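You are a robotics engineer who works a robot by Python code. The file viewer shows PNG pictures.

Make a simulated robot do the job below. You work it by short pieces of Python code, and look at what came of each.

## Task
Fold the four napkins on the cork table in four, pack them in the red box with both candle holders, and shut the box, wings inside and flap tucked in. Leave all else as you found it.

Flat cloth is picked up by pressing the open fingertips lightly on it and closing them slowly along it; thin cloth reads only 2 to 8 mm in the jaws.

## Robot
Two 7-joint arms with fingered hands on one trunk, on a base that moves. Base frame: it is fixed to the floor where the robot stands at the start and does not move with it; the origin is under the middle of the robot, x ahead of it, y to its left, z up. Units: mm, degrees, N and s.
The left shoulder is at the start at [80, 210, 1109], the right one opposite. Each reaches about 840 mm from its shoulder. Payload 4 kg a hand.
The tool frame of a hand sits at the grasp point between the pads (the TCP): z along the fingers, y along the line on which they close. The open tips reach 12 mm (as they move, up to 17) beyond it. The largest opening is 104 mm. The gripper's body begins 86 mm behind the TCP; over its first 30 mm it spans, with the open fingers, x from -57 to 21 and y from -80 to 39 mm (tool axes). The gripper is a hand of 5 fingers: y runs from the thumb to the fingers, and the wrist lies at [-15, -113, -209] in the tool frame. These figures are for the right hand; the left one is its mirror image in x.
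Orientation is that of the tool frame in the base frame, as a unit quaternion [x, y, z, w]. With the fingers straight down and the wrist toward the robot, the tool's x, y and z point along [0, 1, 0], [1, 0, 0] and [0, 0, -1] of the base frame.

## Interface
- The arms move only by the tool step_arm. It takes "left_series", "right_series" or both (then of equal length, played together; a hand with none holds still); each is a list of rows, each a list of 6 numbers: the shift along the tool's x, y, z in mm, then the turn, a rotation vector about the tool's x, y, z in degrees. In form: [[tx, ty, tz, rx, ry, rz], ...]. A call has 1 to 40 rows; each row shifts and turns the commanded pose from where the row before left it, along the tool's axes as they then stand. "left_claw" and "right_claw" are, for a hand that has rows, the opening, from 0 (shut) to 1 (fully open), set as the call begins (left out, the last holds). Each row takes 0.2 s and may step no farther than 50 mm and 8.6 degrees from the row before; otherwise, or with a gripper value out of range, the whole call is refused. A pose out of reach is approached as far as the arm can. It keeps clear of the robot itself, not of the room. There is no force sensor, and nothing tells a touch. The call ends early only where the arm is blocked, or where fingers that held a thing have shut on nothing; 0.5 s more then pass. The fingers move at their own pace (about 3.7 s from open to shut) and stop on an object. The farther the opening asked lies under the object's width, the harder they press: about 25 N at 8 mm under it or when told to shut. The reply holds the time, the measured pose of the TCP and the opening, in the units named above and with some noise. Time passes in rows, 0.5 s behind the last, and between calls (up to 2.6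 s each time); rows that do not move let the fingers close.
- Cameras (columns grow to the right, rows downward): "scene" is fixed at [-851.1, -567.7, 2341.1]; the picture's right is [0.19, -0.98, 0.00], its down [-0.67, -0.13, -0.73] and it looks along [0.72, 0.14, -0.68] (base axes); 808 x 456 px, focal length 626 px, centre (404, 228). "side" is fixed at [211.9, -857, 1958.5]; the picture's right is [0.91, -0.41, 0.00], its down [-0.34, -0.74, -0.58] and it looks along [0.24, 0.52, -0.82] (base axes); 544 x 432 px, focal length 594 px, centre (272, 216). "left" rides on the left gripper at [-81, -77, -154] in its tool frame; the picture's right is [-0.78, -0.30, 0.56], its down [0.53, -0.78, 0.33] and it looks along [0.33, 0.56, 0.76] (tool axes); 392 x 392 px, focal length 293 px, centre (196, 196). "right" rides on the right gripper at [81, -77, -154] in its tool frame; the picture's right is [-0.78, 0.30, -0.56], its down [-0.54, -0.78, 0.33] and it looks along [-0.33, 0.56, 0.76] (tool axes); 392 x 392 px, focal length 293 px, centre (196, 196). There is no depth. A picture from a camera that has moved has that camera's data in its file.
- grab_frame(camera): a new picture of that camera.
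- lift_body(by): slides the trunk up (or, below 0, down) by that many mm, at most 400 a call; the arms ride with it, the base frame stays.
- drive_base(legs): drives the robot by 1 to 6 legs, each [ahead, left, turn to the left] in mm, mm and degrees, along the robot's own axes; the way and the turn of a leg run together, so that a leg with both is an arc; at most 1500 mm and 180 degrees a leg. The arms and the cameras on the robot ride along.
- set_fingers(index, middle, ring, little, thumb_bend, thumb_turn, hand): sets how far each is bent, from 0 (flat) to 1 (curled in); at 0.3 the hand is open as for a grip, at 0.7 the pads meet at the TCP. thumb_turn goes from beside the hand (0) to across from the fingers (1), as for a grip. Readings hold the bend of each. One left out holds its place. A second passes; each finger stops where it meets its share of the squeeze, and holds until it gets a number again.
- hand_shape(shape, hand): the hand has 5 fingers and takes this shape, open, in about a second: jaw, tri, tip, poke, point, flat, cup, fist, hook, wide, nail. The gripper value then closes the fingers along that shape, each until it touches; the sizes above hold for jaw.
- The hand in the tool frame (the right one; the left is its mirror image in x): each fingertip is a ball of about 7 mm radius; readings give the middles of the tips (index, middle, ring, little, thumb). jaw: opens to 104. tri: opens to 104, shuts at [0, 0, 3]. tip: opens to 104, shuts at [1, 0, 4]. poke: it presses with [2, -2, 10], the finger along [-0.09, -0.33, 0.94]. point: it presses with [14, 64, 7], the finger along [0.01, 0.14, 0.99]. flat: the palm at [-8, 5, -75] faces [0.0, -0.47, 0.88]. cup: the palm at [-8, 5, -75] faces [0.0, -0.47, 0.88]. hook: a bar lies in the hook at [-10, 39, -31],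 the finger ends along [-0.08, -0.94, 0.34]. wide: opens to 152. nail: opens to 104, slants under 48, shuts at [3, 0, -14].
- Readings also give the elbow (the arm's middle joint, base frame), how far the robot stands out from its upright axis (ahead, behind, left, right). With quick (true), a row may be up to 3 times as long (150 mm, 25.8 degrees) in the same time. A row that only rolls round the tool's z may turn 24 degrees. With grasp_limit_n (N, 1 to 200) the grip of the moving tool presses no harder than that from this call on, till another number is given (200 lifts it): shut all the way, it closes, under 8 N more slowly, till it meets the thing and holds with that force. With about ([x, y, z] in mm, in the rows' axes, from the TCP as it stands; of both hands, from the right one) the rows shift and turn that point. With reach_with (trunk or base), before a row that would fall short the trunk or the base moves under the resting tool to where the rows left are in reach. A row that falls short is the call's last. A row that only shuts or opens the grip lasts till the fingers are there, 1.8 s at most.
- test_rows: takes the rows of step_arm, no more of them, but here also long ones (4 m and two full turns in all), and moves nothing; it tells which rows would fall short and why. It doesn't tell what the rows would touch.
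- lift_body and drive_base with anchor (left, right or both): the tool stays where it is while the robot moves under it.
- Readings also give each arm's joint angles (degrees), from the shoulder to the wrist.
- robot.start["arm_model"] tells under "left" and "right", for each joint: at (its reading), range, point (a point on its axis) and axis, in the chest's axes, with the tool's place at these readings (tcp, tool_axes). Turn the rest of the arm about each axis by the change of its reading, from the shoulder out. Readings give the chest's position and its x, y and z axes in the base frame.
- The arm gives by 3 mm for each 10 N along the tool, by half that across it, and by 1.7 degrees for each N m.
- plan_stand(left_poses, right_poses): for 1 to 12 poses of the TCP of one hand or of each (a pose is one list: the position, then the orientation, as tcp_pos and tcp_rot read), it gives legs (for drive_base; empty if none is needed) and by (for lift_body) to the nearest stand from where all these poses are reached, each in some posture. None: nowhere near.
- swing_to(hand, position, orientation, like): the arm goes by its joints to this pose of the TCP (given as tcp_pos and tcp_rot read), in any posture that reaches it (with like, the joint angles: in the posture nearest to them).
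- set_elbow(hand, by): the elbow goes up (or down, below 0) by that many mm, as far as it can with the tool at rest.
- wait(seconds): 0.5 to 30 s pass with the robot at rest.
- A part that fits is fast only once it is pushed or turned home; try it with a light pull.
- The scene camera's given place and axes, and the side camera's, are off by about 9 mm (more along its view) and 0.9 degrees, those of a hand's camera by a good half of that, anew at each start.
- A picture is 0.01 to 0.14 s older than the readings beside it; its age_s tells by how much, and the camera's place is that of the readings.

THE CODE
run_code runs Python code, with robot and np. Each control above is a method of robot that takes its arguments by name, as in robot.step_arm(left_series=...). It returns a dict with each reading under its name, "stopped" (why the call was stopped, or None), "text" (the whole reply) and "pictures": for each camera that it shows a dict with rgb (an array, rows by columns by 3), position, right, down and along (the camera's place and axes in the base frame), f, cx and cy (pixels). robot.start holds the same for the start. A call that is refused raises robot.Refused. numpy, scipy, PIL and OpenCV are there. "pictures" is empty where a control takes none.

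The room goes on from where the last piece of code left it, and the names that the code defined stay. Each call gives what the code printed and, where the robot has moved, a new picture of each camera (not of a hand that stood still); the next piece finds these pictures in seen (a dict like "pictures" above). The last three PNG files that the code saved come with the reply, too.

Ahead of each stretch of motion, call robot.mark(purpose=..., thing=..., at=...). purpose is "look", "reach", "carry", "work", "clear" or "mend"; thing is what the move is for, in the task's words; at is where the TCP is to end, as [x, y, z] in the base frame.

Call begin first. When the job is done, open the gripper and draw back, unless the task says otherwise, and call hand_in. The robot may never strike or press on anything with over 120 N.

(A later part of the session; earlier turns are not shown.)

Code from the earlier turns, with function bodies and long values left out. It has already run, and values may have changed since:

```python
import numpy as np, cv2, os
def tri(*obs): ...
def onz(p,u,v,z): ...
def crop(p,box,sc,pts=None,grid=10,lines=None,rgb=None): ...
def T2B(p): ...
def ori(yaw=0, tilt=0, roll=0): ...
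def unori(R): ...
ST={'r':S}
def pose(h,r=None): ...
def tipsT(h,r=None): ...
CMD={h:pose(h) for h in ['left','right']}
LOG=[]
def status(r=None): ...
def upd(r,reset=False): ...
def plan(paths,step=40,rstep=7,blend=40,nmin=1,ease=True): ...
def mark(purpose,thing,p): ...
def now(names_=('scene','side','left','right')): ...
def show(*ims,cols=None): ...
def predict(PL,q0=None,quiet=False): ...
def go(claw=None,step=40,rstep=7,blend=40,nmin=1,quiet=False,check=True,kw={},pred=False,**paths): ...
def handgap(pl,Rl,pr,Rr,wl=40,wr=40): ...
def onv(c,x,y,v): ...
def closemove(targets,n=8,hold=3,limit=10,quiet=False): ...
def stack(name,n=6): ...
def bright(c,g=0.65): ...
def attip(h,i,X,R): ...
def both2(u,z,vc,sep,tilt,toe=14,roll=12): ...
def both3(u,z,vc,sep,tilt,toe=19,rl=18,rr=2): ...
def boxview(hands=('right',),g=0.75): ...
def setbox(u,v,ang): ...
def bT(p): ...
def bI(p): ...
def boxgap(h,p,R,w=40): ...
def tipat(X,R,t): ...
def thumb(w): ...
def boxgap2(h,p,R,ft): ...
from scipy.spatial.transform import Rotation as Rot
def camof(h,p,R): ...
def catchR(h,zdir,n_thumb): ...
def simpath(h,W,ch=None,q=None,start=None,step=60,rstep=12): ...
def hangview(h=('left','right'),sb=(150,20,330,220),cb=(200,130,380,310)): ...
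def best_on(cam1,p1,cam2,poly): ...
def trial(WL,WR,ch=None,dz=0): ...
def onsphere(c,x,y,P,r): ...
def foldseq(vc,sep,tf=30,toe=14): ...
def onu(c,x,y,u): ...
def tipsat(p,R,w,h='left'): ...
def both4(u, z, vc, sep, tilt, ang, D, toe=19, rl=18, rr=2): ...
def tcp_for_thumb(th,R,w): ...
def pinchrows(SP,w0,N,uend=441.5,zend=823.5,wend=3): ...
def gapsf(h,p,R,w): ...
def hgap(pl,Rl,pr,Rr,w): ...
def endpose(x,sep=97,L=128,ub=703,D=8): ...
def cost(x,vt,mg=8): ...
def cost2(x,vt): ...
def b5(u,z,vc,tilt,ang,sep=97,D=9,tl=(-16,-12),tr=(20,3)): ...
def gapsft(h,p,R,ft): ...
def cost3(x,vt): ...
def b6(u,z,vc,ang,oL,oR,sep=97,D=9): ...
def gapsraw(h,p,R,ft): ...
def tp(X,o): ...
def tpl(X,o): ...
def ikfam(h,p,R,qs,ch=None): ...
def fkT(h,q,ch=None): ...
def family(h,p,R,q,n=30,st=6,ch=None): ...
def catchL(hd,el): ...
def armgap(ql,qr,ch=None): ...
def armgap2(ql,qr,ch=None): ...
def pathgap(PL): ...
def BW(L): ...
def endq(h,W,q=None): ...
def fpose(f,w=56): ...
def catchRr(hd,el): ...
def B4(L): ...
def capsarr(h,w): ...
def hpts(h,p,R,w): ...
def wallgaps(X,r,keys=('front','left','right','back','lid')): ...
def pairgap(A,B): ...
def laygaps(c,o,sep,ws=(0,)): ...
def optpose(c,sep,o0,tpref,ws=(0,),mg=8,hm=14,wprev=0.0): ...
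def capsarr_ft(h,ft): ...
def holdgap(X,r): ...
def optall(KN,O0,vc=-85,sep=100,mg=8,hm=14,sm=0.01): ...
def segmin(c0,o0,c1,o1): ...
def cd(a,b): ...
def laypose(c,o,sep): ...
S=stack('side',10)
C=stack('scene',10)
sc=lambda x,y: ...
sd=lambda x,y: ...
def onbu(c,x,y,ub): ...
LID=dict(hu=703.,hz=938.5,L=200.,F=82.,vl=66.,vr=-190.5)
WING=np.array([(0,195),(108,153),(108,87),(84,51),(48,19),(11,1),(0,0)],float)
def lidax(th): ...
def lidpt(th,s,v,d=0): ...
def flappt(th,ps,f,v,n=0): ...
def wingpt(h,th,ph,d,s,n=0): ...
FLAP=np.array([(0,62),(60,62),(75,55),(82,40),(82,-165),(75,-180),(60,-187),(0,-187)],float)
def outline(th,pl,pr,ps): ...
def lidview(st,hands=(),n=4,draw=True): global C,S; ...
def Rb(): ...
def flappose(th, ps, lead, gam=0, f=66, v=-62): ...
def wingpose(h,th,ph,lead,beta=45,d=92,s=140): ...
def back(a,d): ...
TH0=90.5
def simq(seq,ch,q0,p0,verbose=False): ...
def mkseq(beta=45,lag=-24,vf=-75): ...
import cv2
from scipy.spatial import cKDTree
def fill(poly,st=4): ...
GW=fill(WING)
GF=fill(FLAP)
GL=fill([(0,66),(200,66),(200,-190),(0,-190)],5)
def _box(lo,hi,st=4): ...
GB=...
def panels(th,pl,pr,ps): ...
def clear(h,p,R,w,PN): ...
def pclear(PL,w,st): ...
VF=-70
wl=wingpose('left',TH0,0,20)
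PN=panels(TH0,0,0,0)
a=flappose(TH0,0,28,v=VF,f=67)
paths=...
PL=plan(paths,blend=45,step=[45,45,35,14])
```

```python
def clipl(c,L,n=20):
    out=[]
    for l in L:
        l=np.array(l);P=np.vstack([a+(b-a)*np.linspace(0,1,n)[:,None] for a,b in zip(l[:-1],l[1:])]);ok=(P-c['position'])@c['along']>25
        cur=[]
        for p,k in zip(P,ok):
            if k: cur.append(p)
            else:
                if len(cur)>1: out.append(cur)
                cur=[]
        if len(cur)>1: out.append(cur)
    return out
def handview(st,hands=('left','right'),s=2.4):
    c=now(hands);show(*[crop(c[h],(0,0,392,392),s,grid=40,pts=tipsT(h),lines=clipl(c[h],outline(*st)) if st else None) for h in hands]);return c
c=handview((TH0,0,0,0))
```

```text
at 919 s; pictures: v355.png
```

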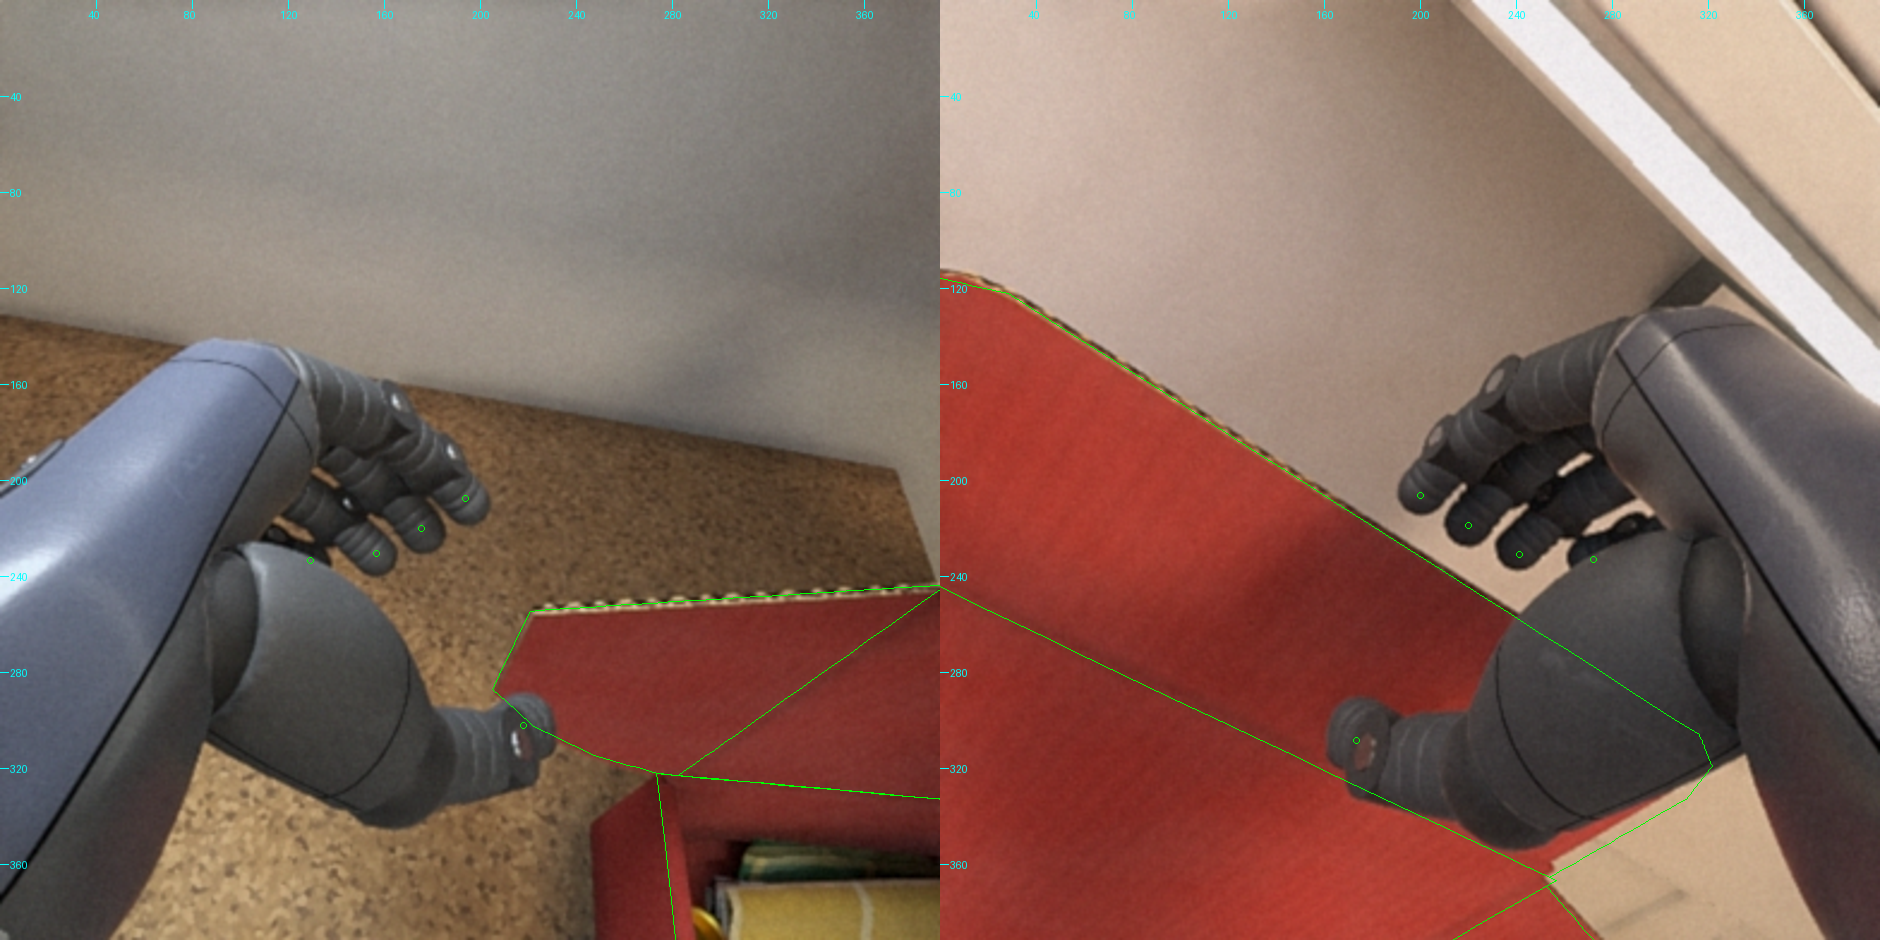

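```python
FF=63
mark('work','box flap',flappose(TH0,45,6,v=VF,f=FF)[0])
r=closemove({'right':flappose(TH0,0,23,v=VF,f=FF)},n=6,hold=5,limit=9)
print(ST['r']['right_fingertips'])
if 0.5<ST['r']['right_grip_width']<12 or True:
    lidview((TH0,0,0,0));c=handview((TH0,0,0,0),('right',))
```

```text
t=921.9 stopped=None base [-59. -68.] hd -0.1 chest z 1198
  left [ 689.4  194.4 1116.3] [ 23.2  -0.8 -44.7] w 49.4 err [ 0.   0.6 -0.1] elb [ 310.  140. 1113.] q [  2  77  38  50   1 -80  11]
  right [ 713.5  -67.8 1205.1] [ 2.8 22.4 -0. ] w 2.1 err [-0.6  1.1  0.4] elb [ 320. -241. 1195.] q [-10  92 -36  35  15 -67  28]
[[5.8, 7.9, 4.5], [-9.4, 4.8, 3.2], [-26.5, 2.7, -0.3], [-41.1, 8.1, -13.0], [1.1, -9.1, 1.9]]
at 922 s; pictures: scene, right, side, v356.png, v357.png
```

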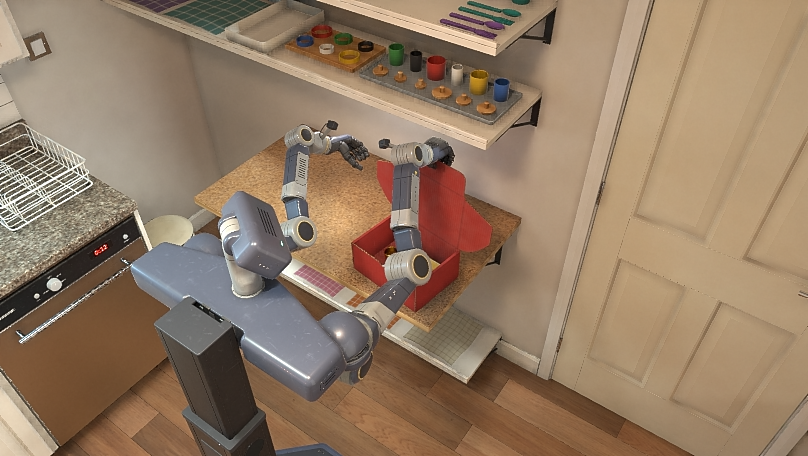

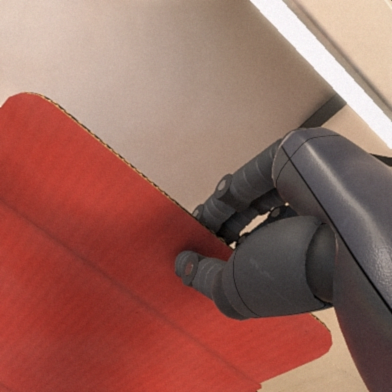

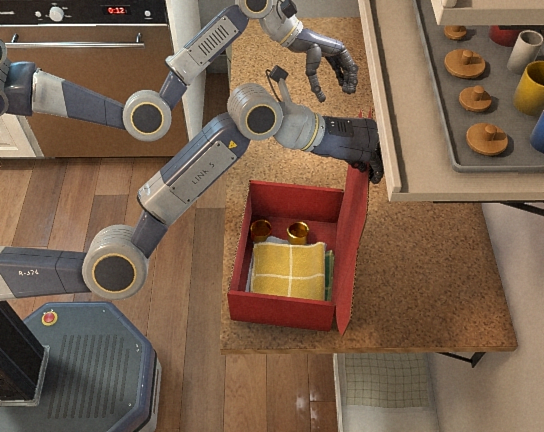

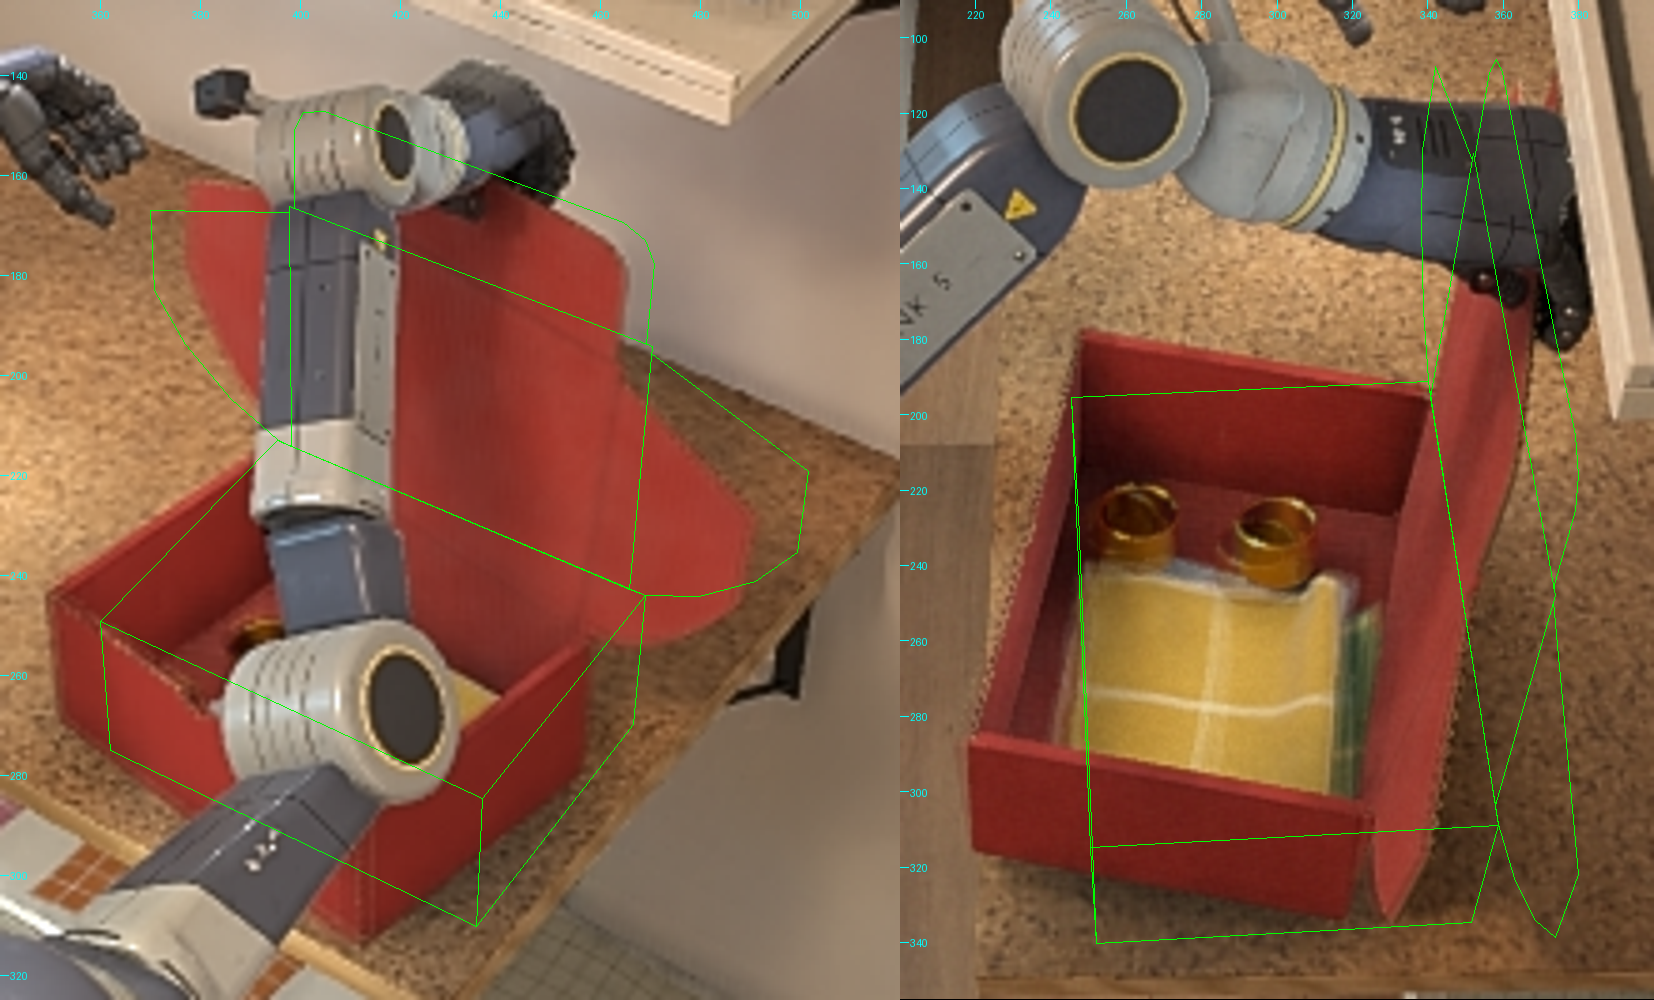

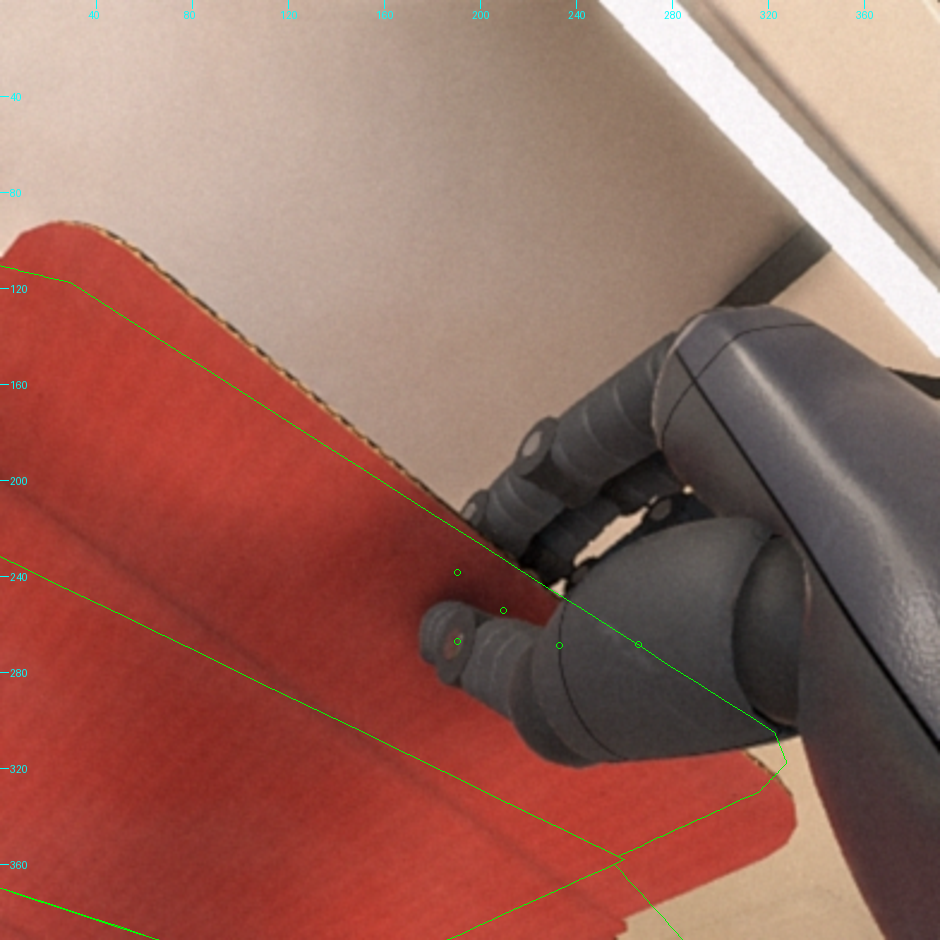

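```python
S=stack('side',6);C=stack('scene',6)
show(crop(C,(340,135,510,325),8,grid=10))
show(crop(S,(205,95,400,355),6,grid=10))
status()
```

```text
t=921.9 stopped=None base [-59. -68.] hd -0.1 chest z 1198
  left [ 689.4  194.4 1116.3] [ 23.2  -0.8 -44.7] w 49.4 err [ 0.   0.6 -0.1] elb [ 310.  140. 1113.] q [  2  77  38  50   1 -80  11]
  right [ 713.5  -67.8 1205.1] [ 2.8 22.4 -0. ] w 2.1 err [-0.6  1.1  0.4] elb [ 320. -241. 1195.] q [-10  92 -36  35  15 -67  28]
at 922 s; pictures: v358.png, v359.png
```

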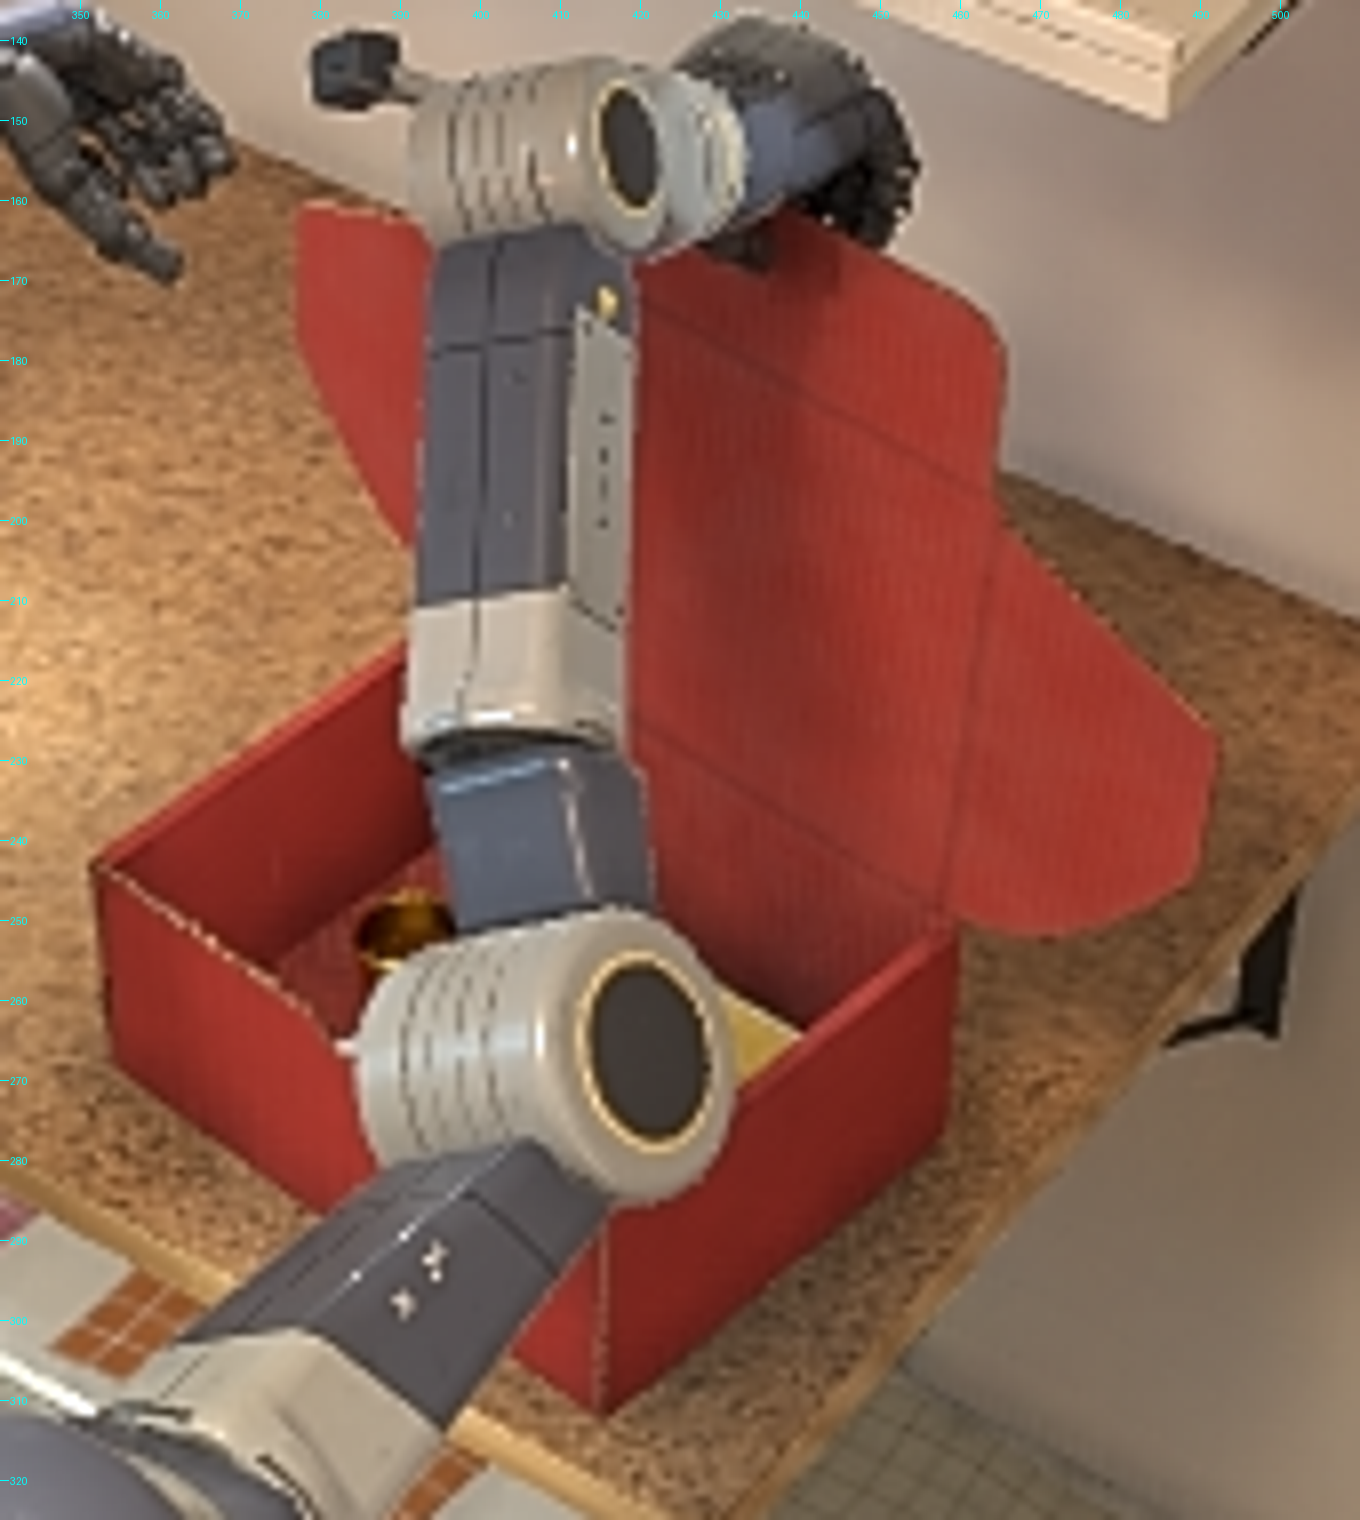

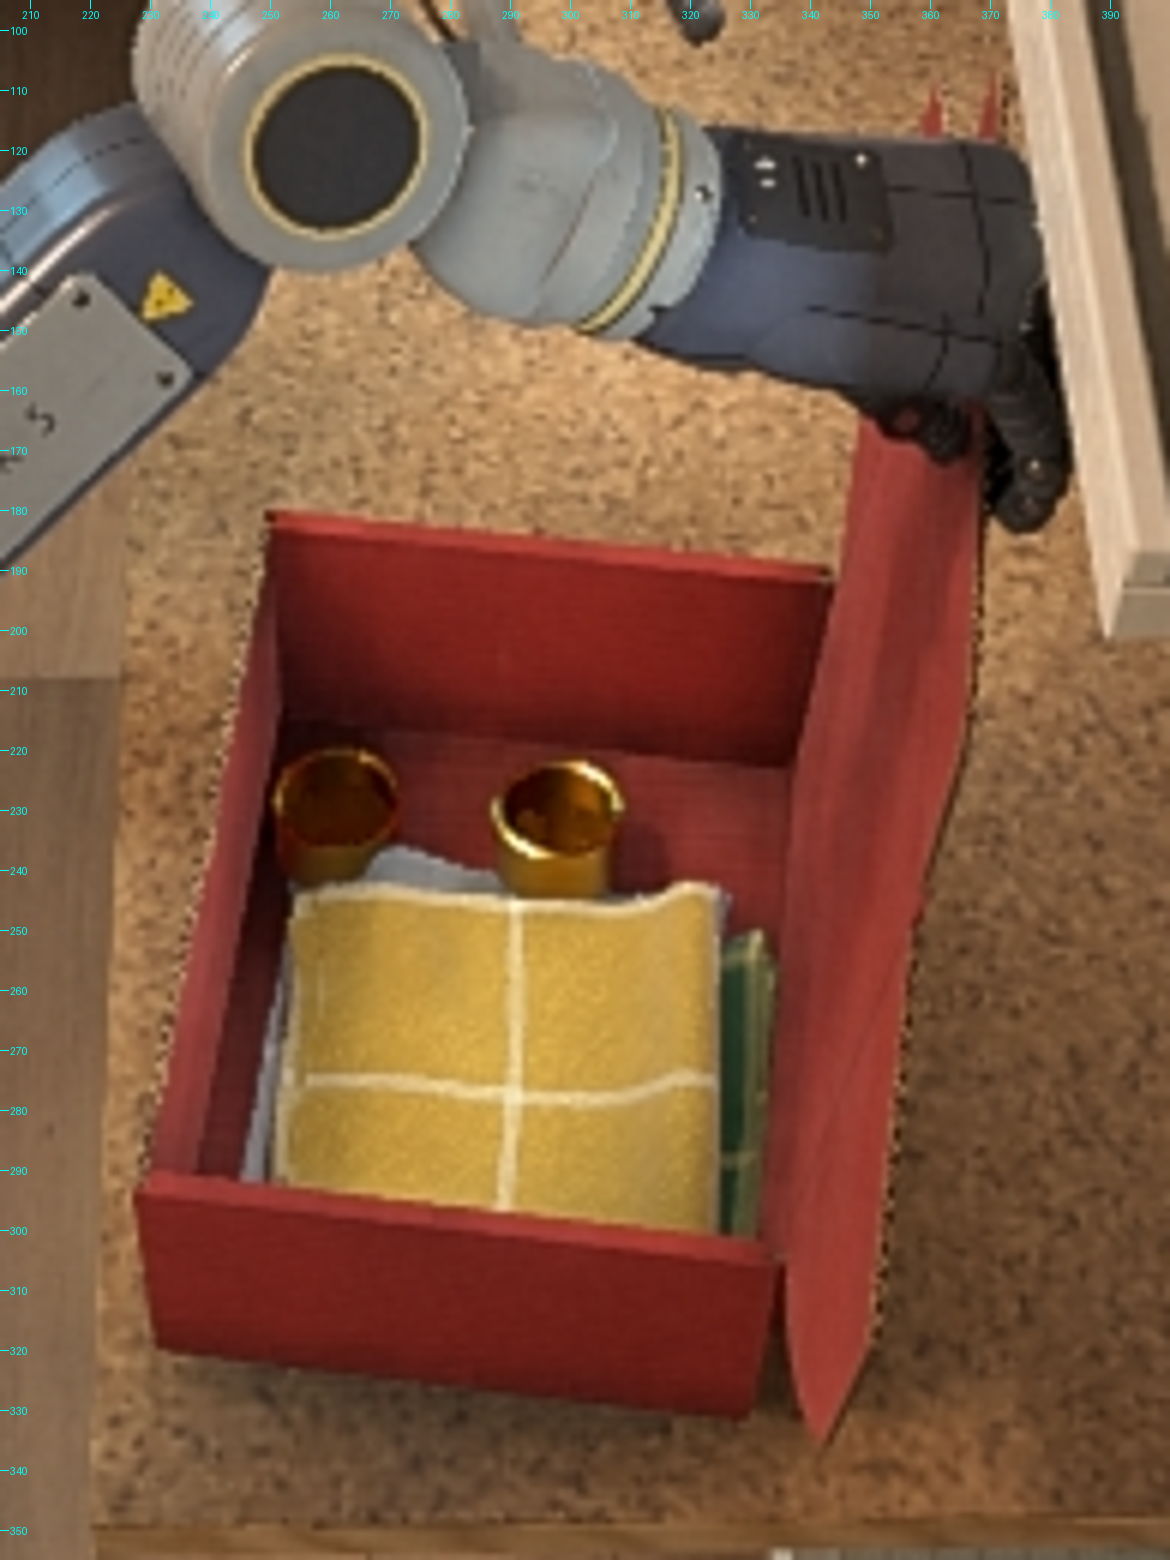

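```python
sc=lambda x,y:(C,340+x/8,135+y/8)
sd=lambda x,y:(S,205+x/6,95+y/6)
for n,a_,b in [('FL top',(92,868),(268,513)),('BR top',(958,928),(780,1265)),('BR bot',(945,1132),(748,1417)),('FR bot',(603,1417),(157,1347)),('Rtip',(1222,740),(875,1340)),('Rlow',(1195,878),(822,1445)),('Ltip',(298,207),(935,88)),('Rroot',(1000,525),(915,940))]:
    print(n,*tri(sc(*a_),sd(*b)))
print(onz(*sd(135,1192),939),onz(*sd(835,572),939))
print('holders',onz(*sd(336,800),852),onz(*sd(558,810),852))
print(LOG[-1]['text'])
```

```text
FL top [511.3 111.2 934.9] [1.0, 1.0]
BR top [ 675.1 -193.4  940.2] [0.5, 0.5]
BR bot [ 674.3 -194.4  824.6] [0.3, 0.3]
FR bot [ 472.2 -165.   823.6] [0.2, 0.2]
Rtip [ 679.7 -291.6 1091.3] [1.2, 1.2]
Rlow [ 672.  -292.  1026.5] [0.3, 0.3]
Ltip [ 741.6  173.4 1090.3] [2.7, 2.7]
Rroot [ 695.6 -187.8 1129. ] [1.9, 1.9]
[ 471.7 -165.3  939. ] [714.9  79.9 939. ]
holders [534.8  41.8 852. ] [617.2  36.4 852. ]
clock: 921.9
left_tcp_pos: [709.3, -99.6, 1116.3]
left_tcp_rot: [0.659, 0.649, -0.275, 0.263]
left_grip_width: 49.4
left_shape: jaw
left_bend: [0.51, 0.51, 0.51, 0.51, 0.5, 1.0]
left_fingertips: [[-6.1, 32.6, 4.1], [10.8, 32.1, 3.5], [27.0, 32.0, 0.9], [42.0, 34.5, -12.1], [-0.2, -33.0, 3.1]]
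left_joint angles: [2.3, 76.6, 37.7, 49.9, 1.3, -79.8, 11.2]
left_elbow: [340.0, 3.0, 1113.0]
right_tcp_pos: [625.8, -349.3, 1205.1]
right_tcp_rot: [0.808, 0.556, 0.11, 0.16]
right_grip_width: 2.1
right_shape: jaw
right_bend: [0.69, 0.71, 0.71, 0.71, 0.68, 1.0]
right_fingertips: [[5.8, 7.9, 4.5], [-9.4, 4.8, 3.2], [-26.5, 2.7, -0.3], [-41.1, 8.1, -13.0], [1.1, -9.1, 1.9]]
right_joint angles: [-9.8, 92.5, -35.9, 34.9, 14.6, -66.8, 28.1]
right_elbow: [196.0, -349.0, 1195.0]
right joints allow a turn about the tool's z of: [30.0, -50.0]
trunk travel left (down, up): [-573.0, 267.0]
robot x, y, heading: [-81.9, -38.8, -23.8]
stands out: [810.0, 270.0, 420.0, 280.0]
chest position: [-77.6, -41.8, 1197.5]
chest axes: [[0.9159, -0.4015, -0.0036], [0.4015, 0.9159, -0.0006], [0.0035, -0.0009, 1.0]]
at 922 s; pictures: none, as the robot has not moved
```

```python
setbox(491.6,-27,-8.1)
lidview((96.5,0,0,6.5));c=handview((96.5,0,0,6.5),('right',))
pr,Rr=pose('right');print(bI(pr+Rr.apply([0,-0.5,3.5])))
def flaparc(th,ps,skew,th0=96.5,ps0=6.5,P0=None,dz=0):
    p0_,R0_=P0;ax=Rb().apply([0,-1.,0])   # + = forward fold
    X0=p0_+R0_.apply([0,-.5,3.5]);c0=bT(lidpt(th0,LID['L'],0));c1=bT(lidpt(th,LID['L'],0))
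    ang=(ps-th)-(ps0-th0);Rf=Rot.from_rotvec(ax*np.radians(ang));X=c1+Rf.apply(X0-c0)+[0,0,dz]
    R=Rot.from_rotvec(ax*np.radians(ang+skew))*R0_
    return (X-R.apply([0,-.5,3.5]),R)
P0=CMD['right']
KEYS=[(96,22,-5),(95,38,-11),(95,54,-17),(94,70,-23),(94,86,-29),(94,102,-35),(94,118,-41)]
for th,ps,sk in KEYS:
    a_=flaparc(th,ps,sk,P0=P0,dz=-1.5);print(ps,a_[0].round(0),unori(a_[1]),{k:round(v) for k,v in clear('right',*a_,4,panels(th,0,0,ps)).items()})
PL=plan({'right':[flaparc(*k,P0=P0,dz=-1.5) for k in KEYS]},step=10,rstep=5,blend=8);predict(PL)
```

```text
[ 725.76  -70.97 1201.67]
22 [ 694.  -66. 1201.] [ 2.51 33.31 -2.05] {'lid': 51, 'flap': -3, 'wL': 138, 'wR': 108, 'box': 246, 'shelf': 37, 'table': 365}
38 [ 673.  -63. 1193.] [ 1.93 44.15 -4.03] {'lid': 52, 'flap': -2, 'wL': 138, 'wR': 107, 'box': 238, 'shelf': 68, 'table': 356}
54 [ 659.  -61. 1181.] [ 1.09 54.04 -5.7 ] {'lid': 53, 'flap': -2, 'wL': 137, 'wR': 106, 'box': 227, 'shelf': 99, 'table': 343}
70 [ 645.  -59. 1165.] [-0.16 64.99 -7.34] {'lid': 53, 'flap': -2, 'wL': 136, 'wR': 104, 'box': 183, 'shelf': 127, 'table': 291}
86 [ 640.  -58. 1148.] [-1.55 75.01 -8.61] {'lid': 52, 'flap': -2, 'wL': 135, 'wR': 103, 'box': 130, 'shelf': 151, 'table': 233}
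102 [ 639.  -58. 1129.] [-3.15 85.08 -9.61] {'lid': 51, 'flap': -2, 'wL': 135, 'wR': 101, 'box': 74, 'shelf': 174, 'table': 175}
118 [ 644.  -59. 1111.] [ -4.91  95.21 -10.32] {'lid': 45, 'flap': -2, 'wL': 133, 'wR': 98, 'box': 17, 'shelf': 195, 'table': 119}
 pred right q [  4  52 -70  56 -96 -63 116] elb [ 253. -312. 1007.] counter gap 1089 table/box gap 127 margins [99 34 77 38 68 48 56] max j6 -50 min j2 51
at 922 s; pictures: v360.png, v361.png
```

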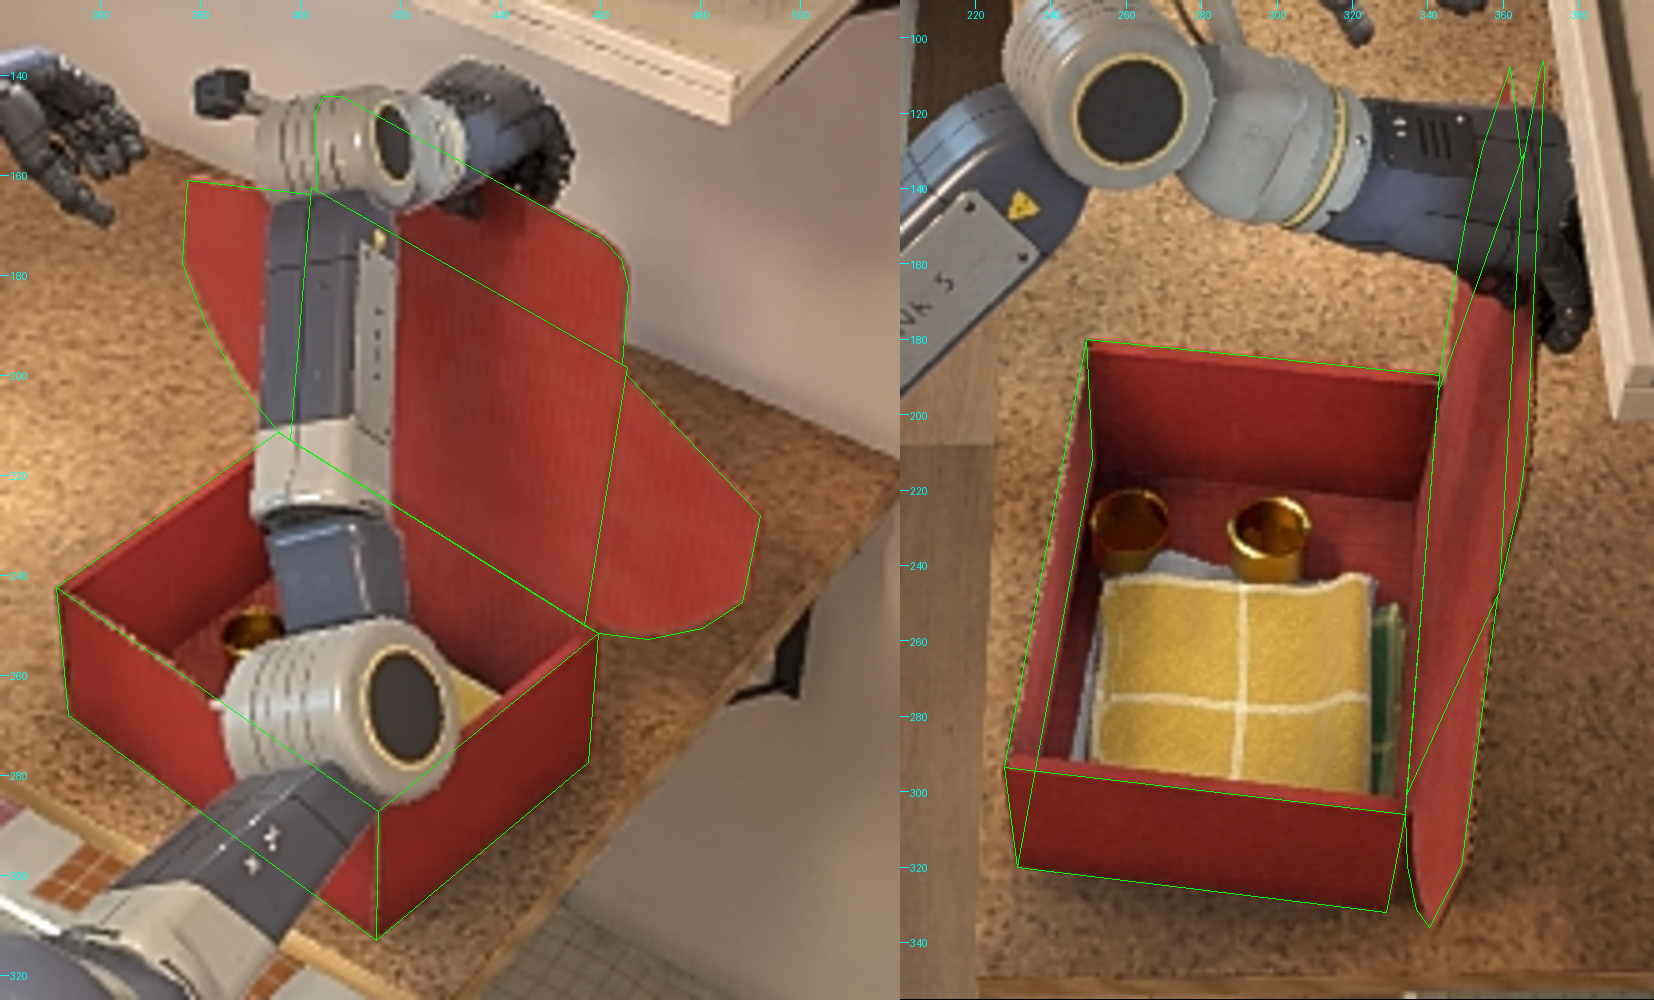

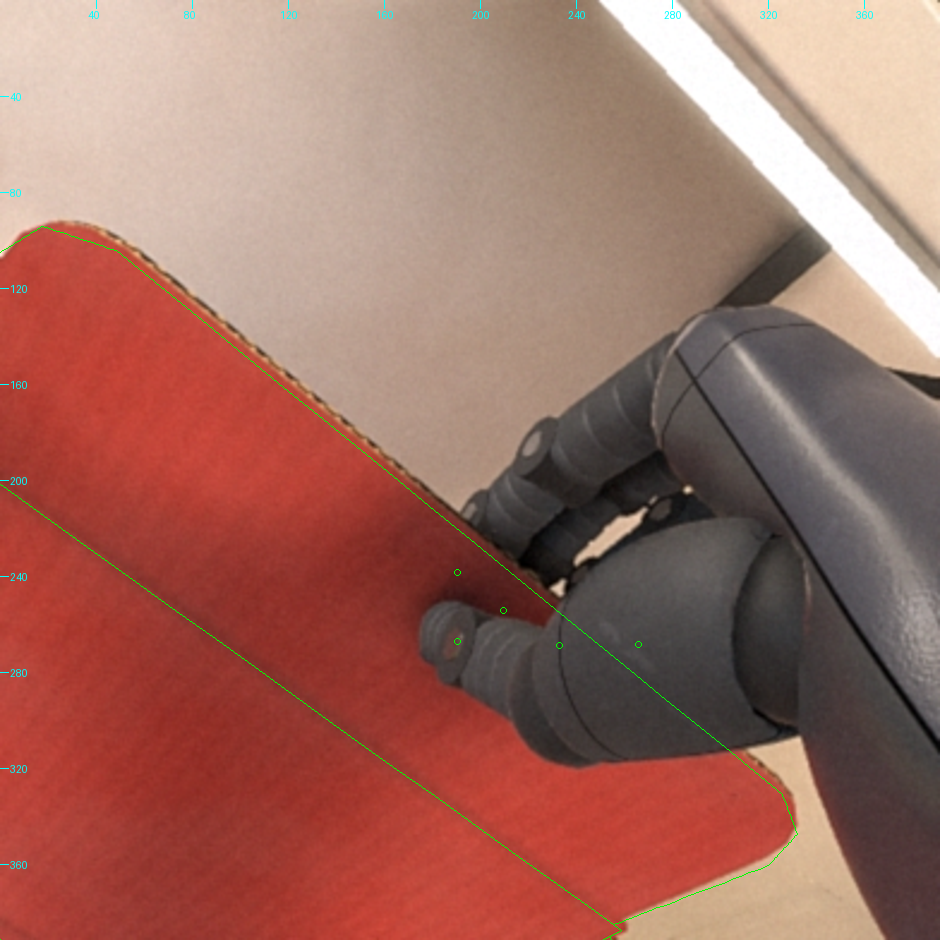

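```python
mark('work','box flap',flaparc(*KEYS[-1],P0=P0,dz=-3)[0])
r=go(right=[flaparc(*k,P0=P0,dz=-3) for k in KEYS[:3]],step=7,rstep=4,blend=8)
print(ST['r']['right_fingertips'])
lidview((95,0,0,54));c=handview((95,0,0,54),('right',))
```

```text
t=925.2 stopped=None base [-59. -68.] hd -0.1 chest z 1197
  left [ 688.7  194.7 1116.5] [ 23.2  -0.8 -44.7] w 49.4 err [-0.7  0.9  0.1] elb [ 310.  141. 1113.] q [  2  77  38  49   1 -80  11]
  right [ 655.4  -58.5 1188.5] [ 1.4 54.8 -5.6] w 0.6 err [-3.7  2.5  8.6] elb [ 291. -304. 1065.] q [  2  66 -50  77 -20 -59  52]
[[6.3, 8.5, 4.8], [-11.1, 5.9, 3.7], [-28.0, 4.2, -0.4], [-42.6, 6.9, -11.7], [-0.1, -5.4, 1.8]]
at 925 s; pictures: scene, right, side, v362.png, v363.png
```

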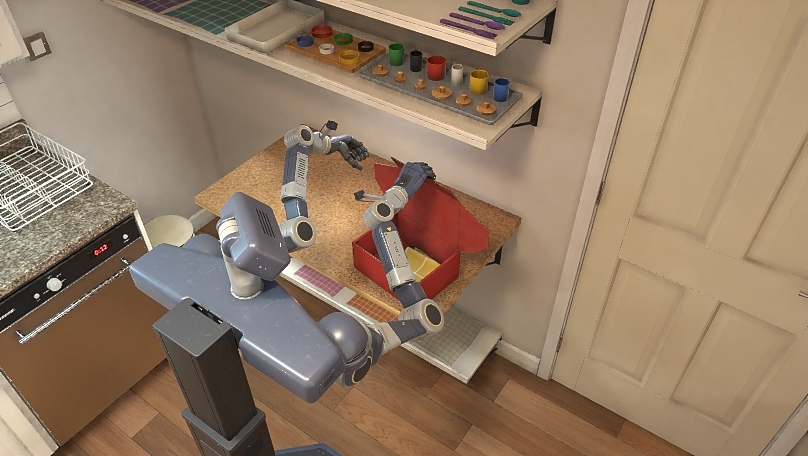

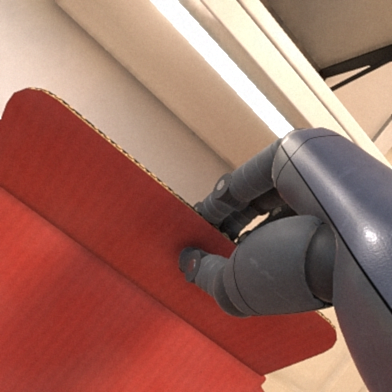

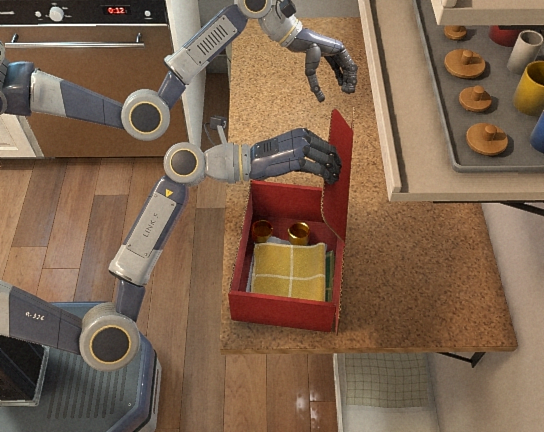

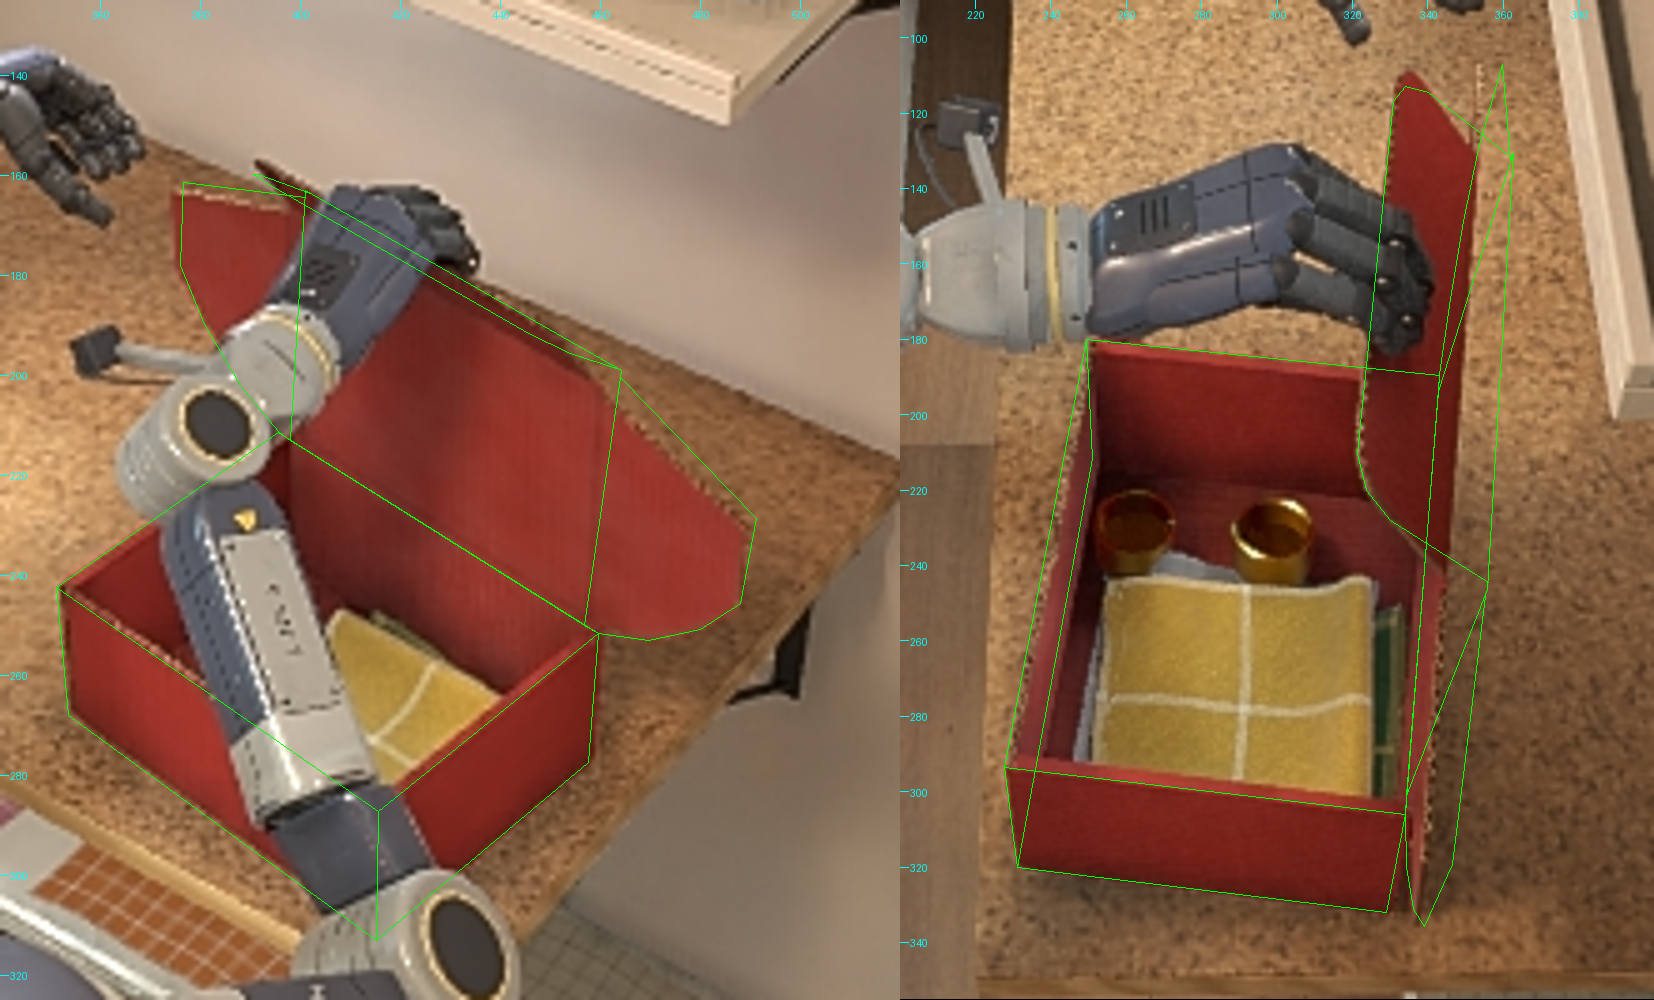

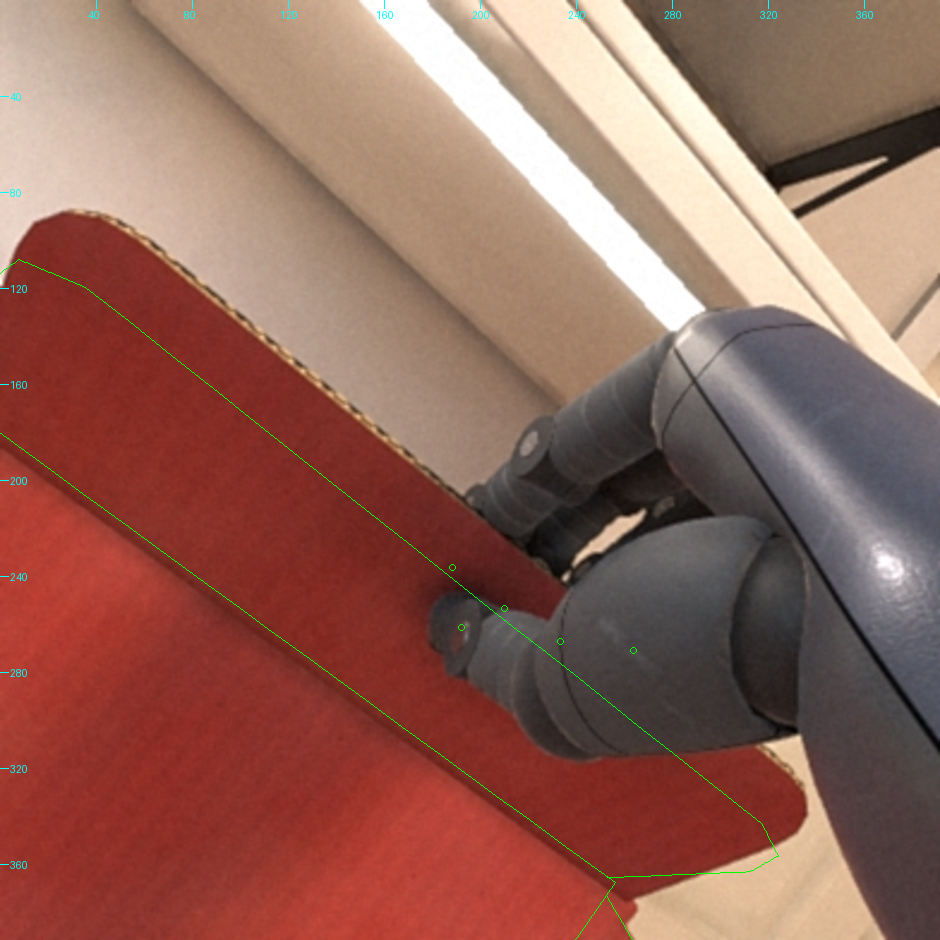

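```python
g=robot.grab_frame(camera='right');print(g['text'][:1200])
print(CMD['right'][0],T2B(CMD['right'][0]))
r=robot.test_rows(right_series=[[0,0,0,0,0,0]]);print(r['text'][:600])
```

```text
taken
[ 659.09  -61.03 1179.91] [ 578.75 -321.21 1179.91]
every row is in reach
right fingertips at the last pose, as now bent (base frame): [[590.0, -318.0, 1183.0], [581.0, -332.0, 1183.0], [572.0, -346.0, 1186.0], [559.0, -355.0, 1196.0], [577.0, -320.0, 1173.0]]
at 925 s; pictures: scene, side
```

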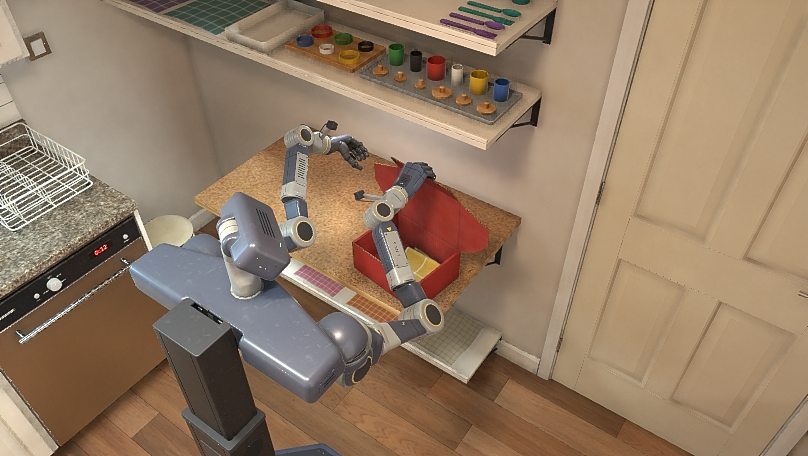

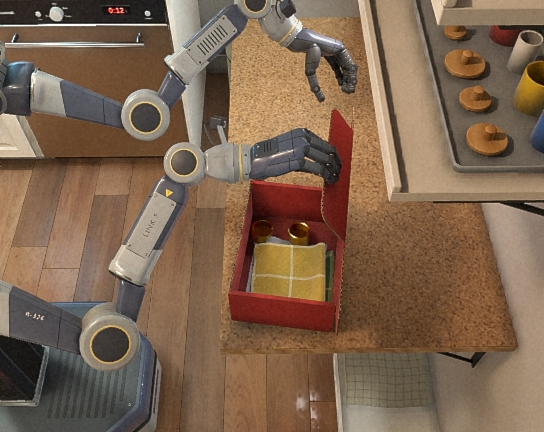

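```python
c=now(['right'])['right']
print(c['position'],camof('right',*CMD['right'])['position'],camof('right',*pose('right'))['position'])
def posefromcam(h):
    c=now([h])[h];c0=camof(h,*CMD[h])
    M=np.array([c['right'],c['down'],c['along']]).T;M0=np.array([c0['right'],c0['down'],c0['along']]).T
    dR=Rot.from_matrix(M@M0.T);R=dR*CMD[h][1];p=c['position']+dR.apply(CMD[h][0]-c0['position'])
    return p,R
p_,R_=posefromcam('right');print(p_,unori(R_),p_-CMD['right'][0])
lidview((90,0,0,37));c=handview((90,0,0,37),('right',))
```

```text
[ 497.63   16.29 1207.29] [ 487.67   19.12 1199.83] [ 483.22   20.51 1206.28]
[ 669.05  -63.9  1187.52] [ 1.   54.32 -5.24] [ 9.96 -2.87  7.61]
at 925 s; pictures: v364.png, v365.png
```

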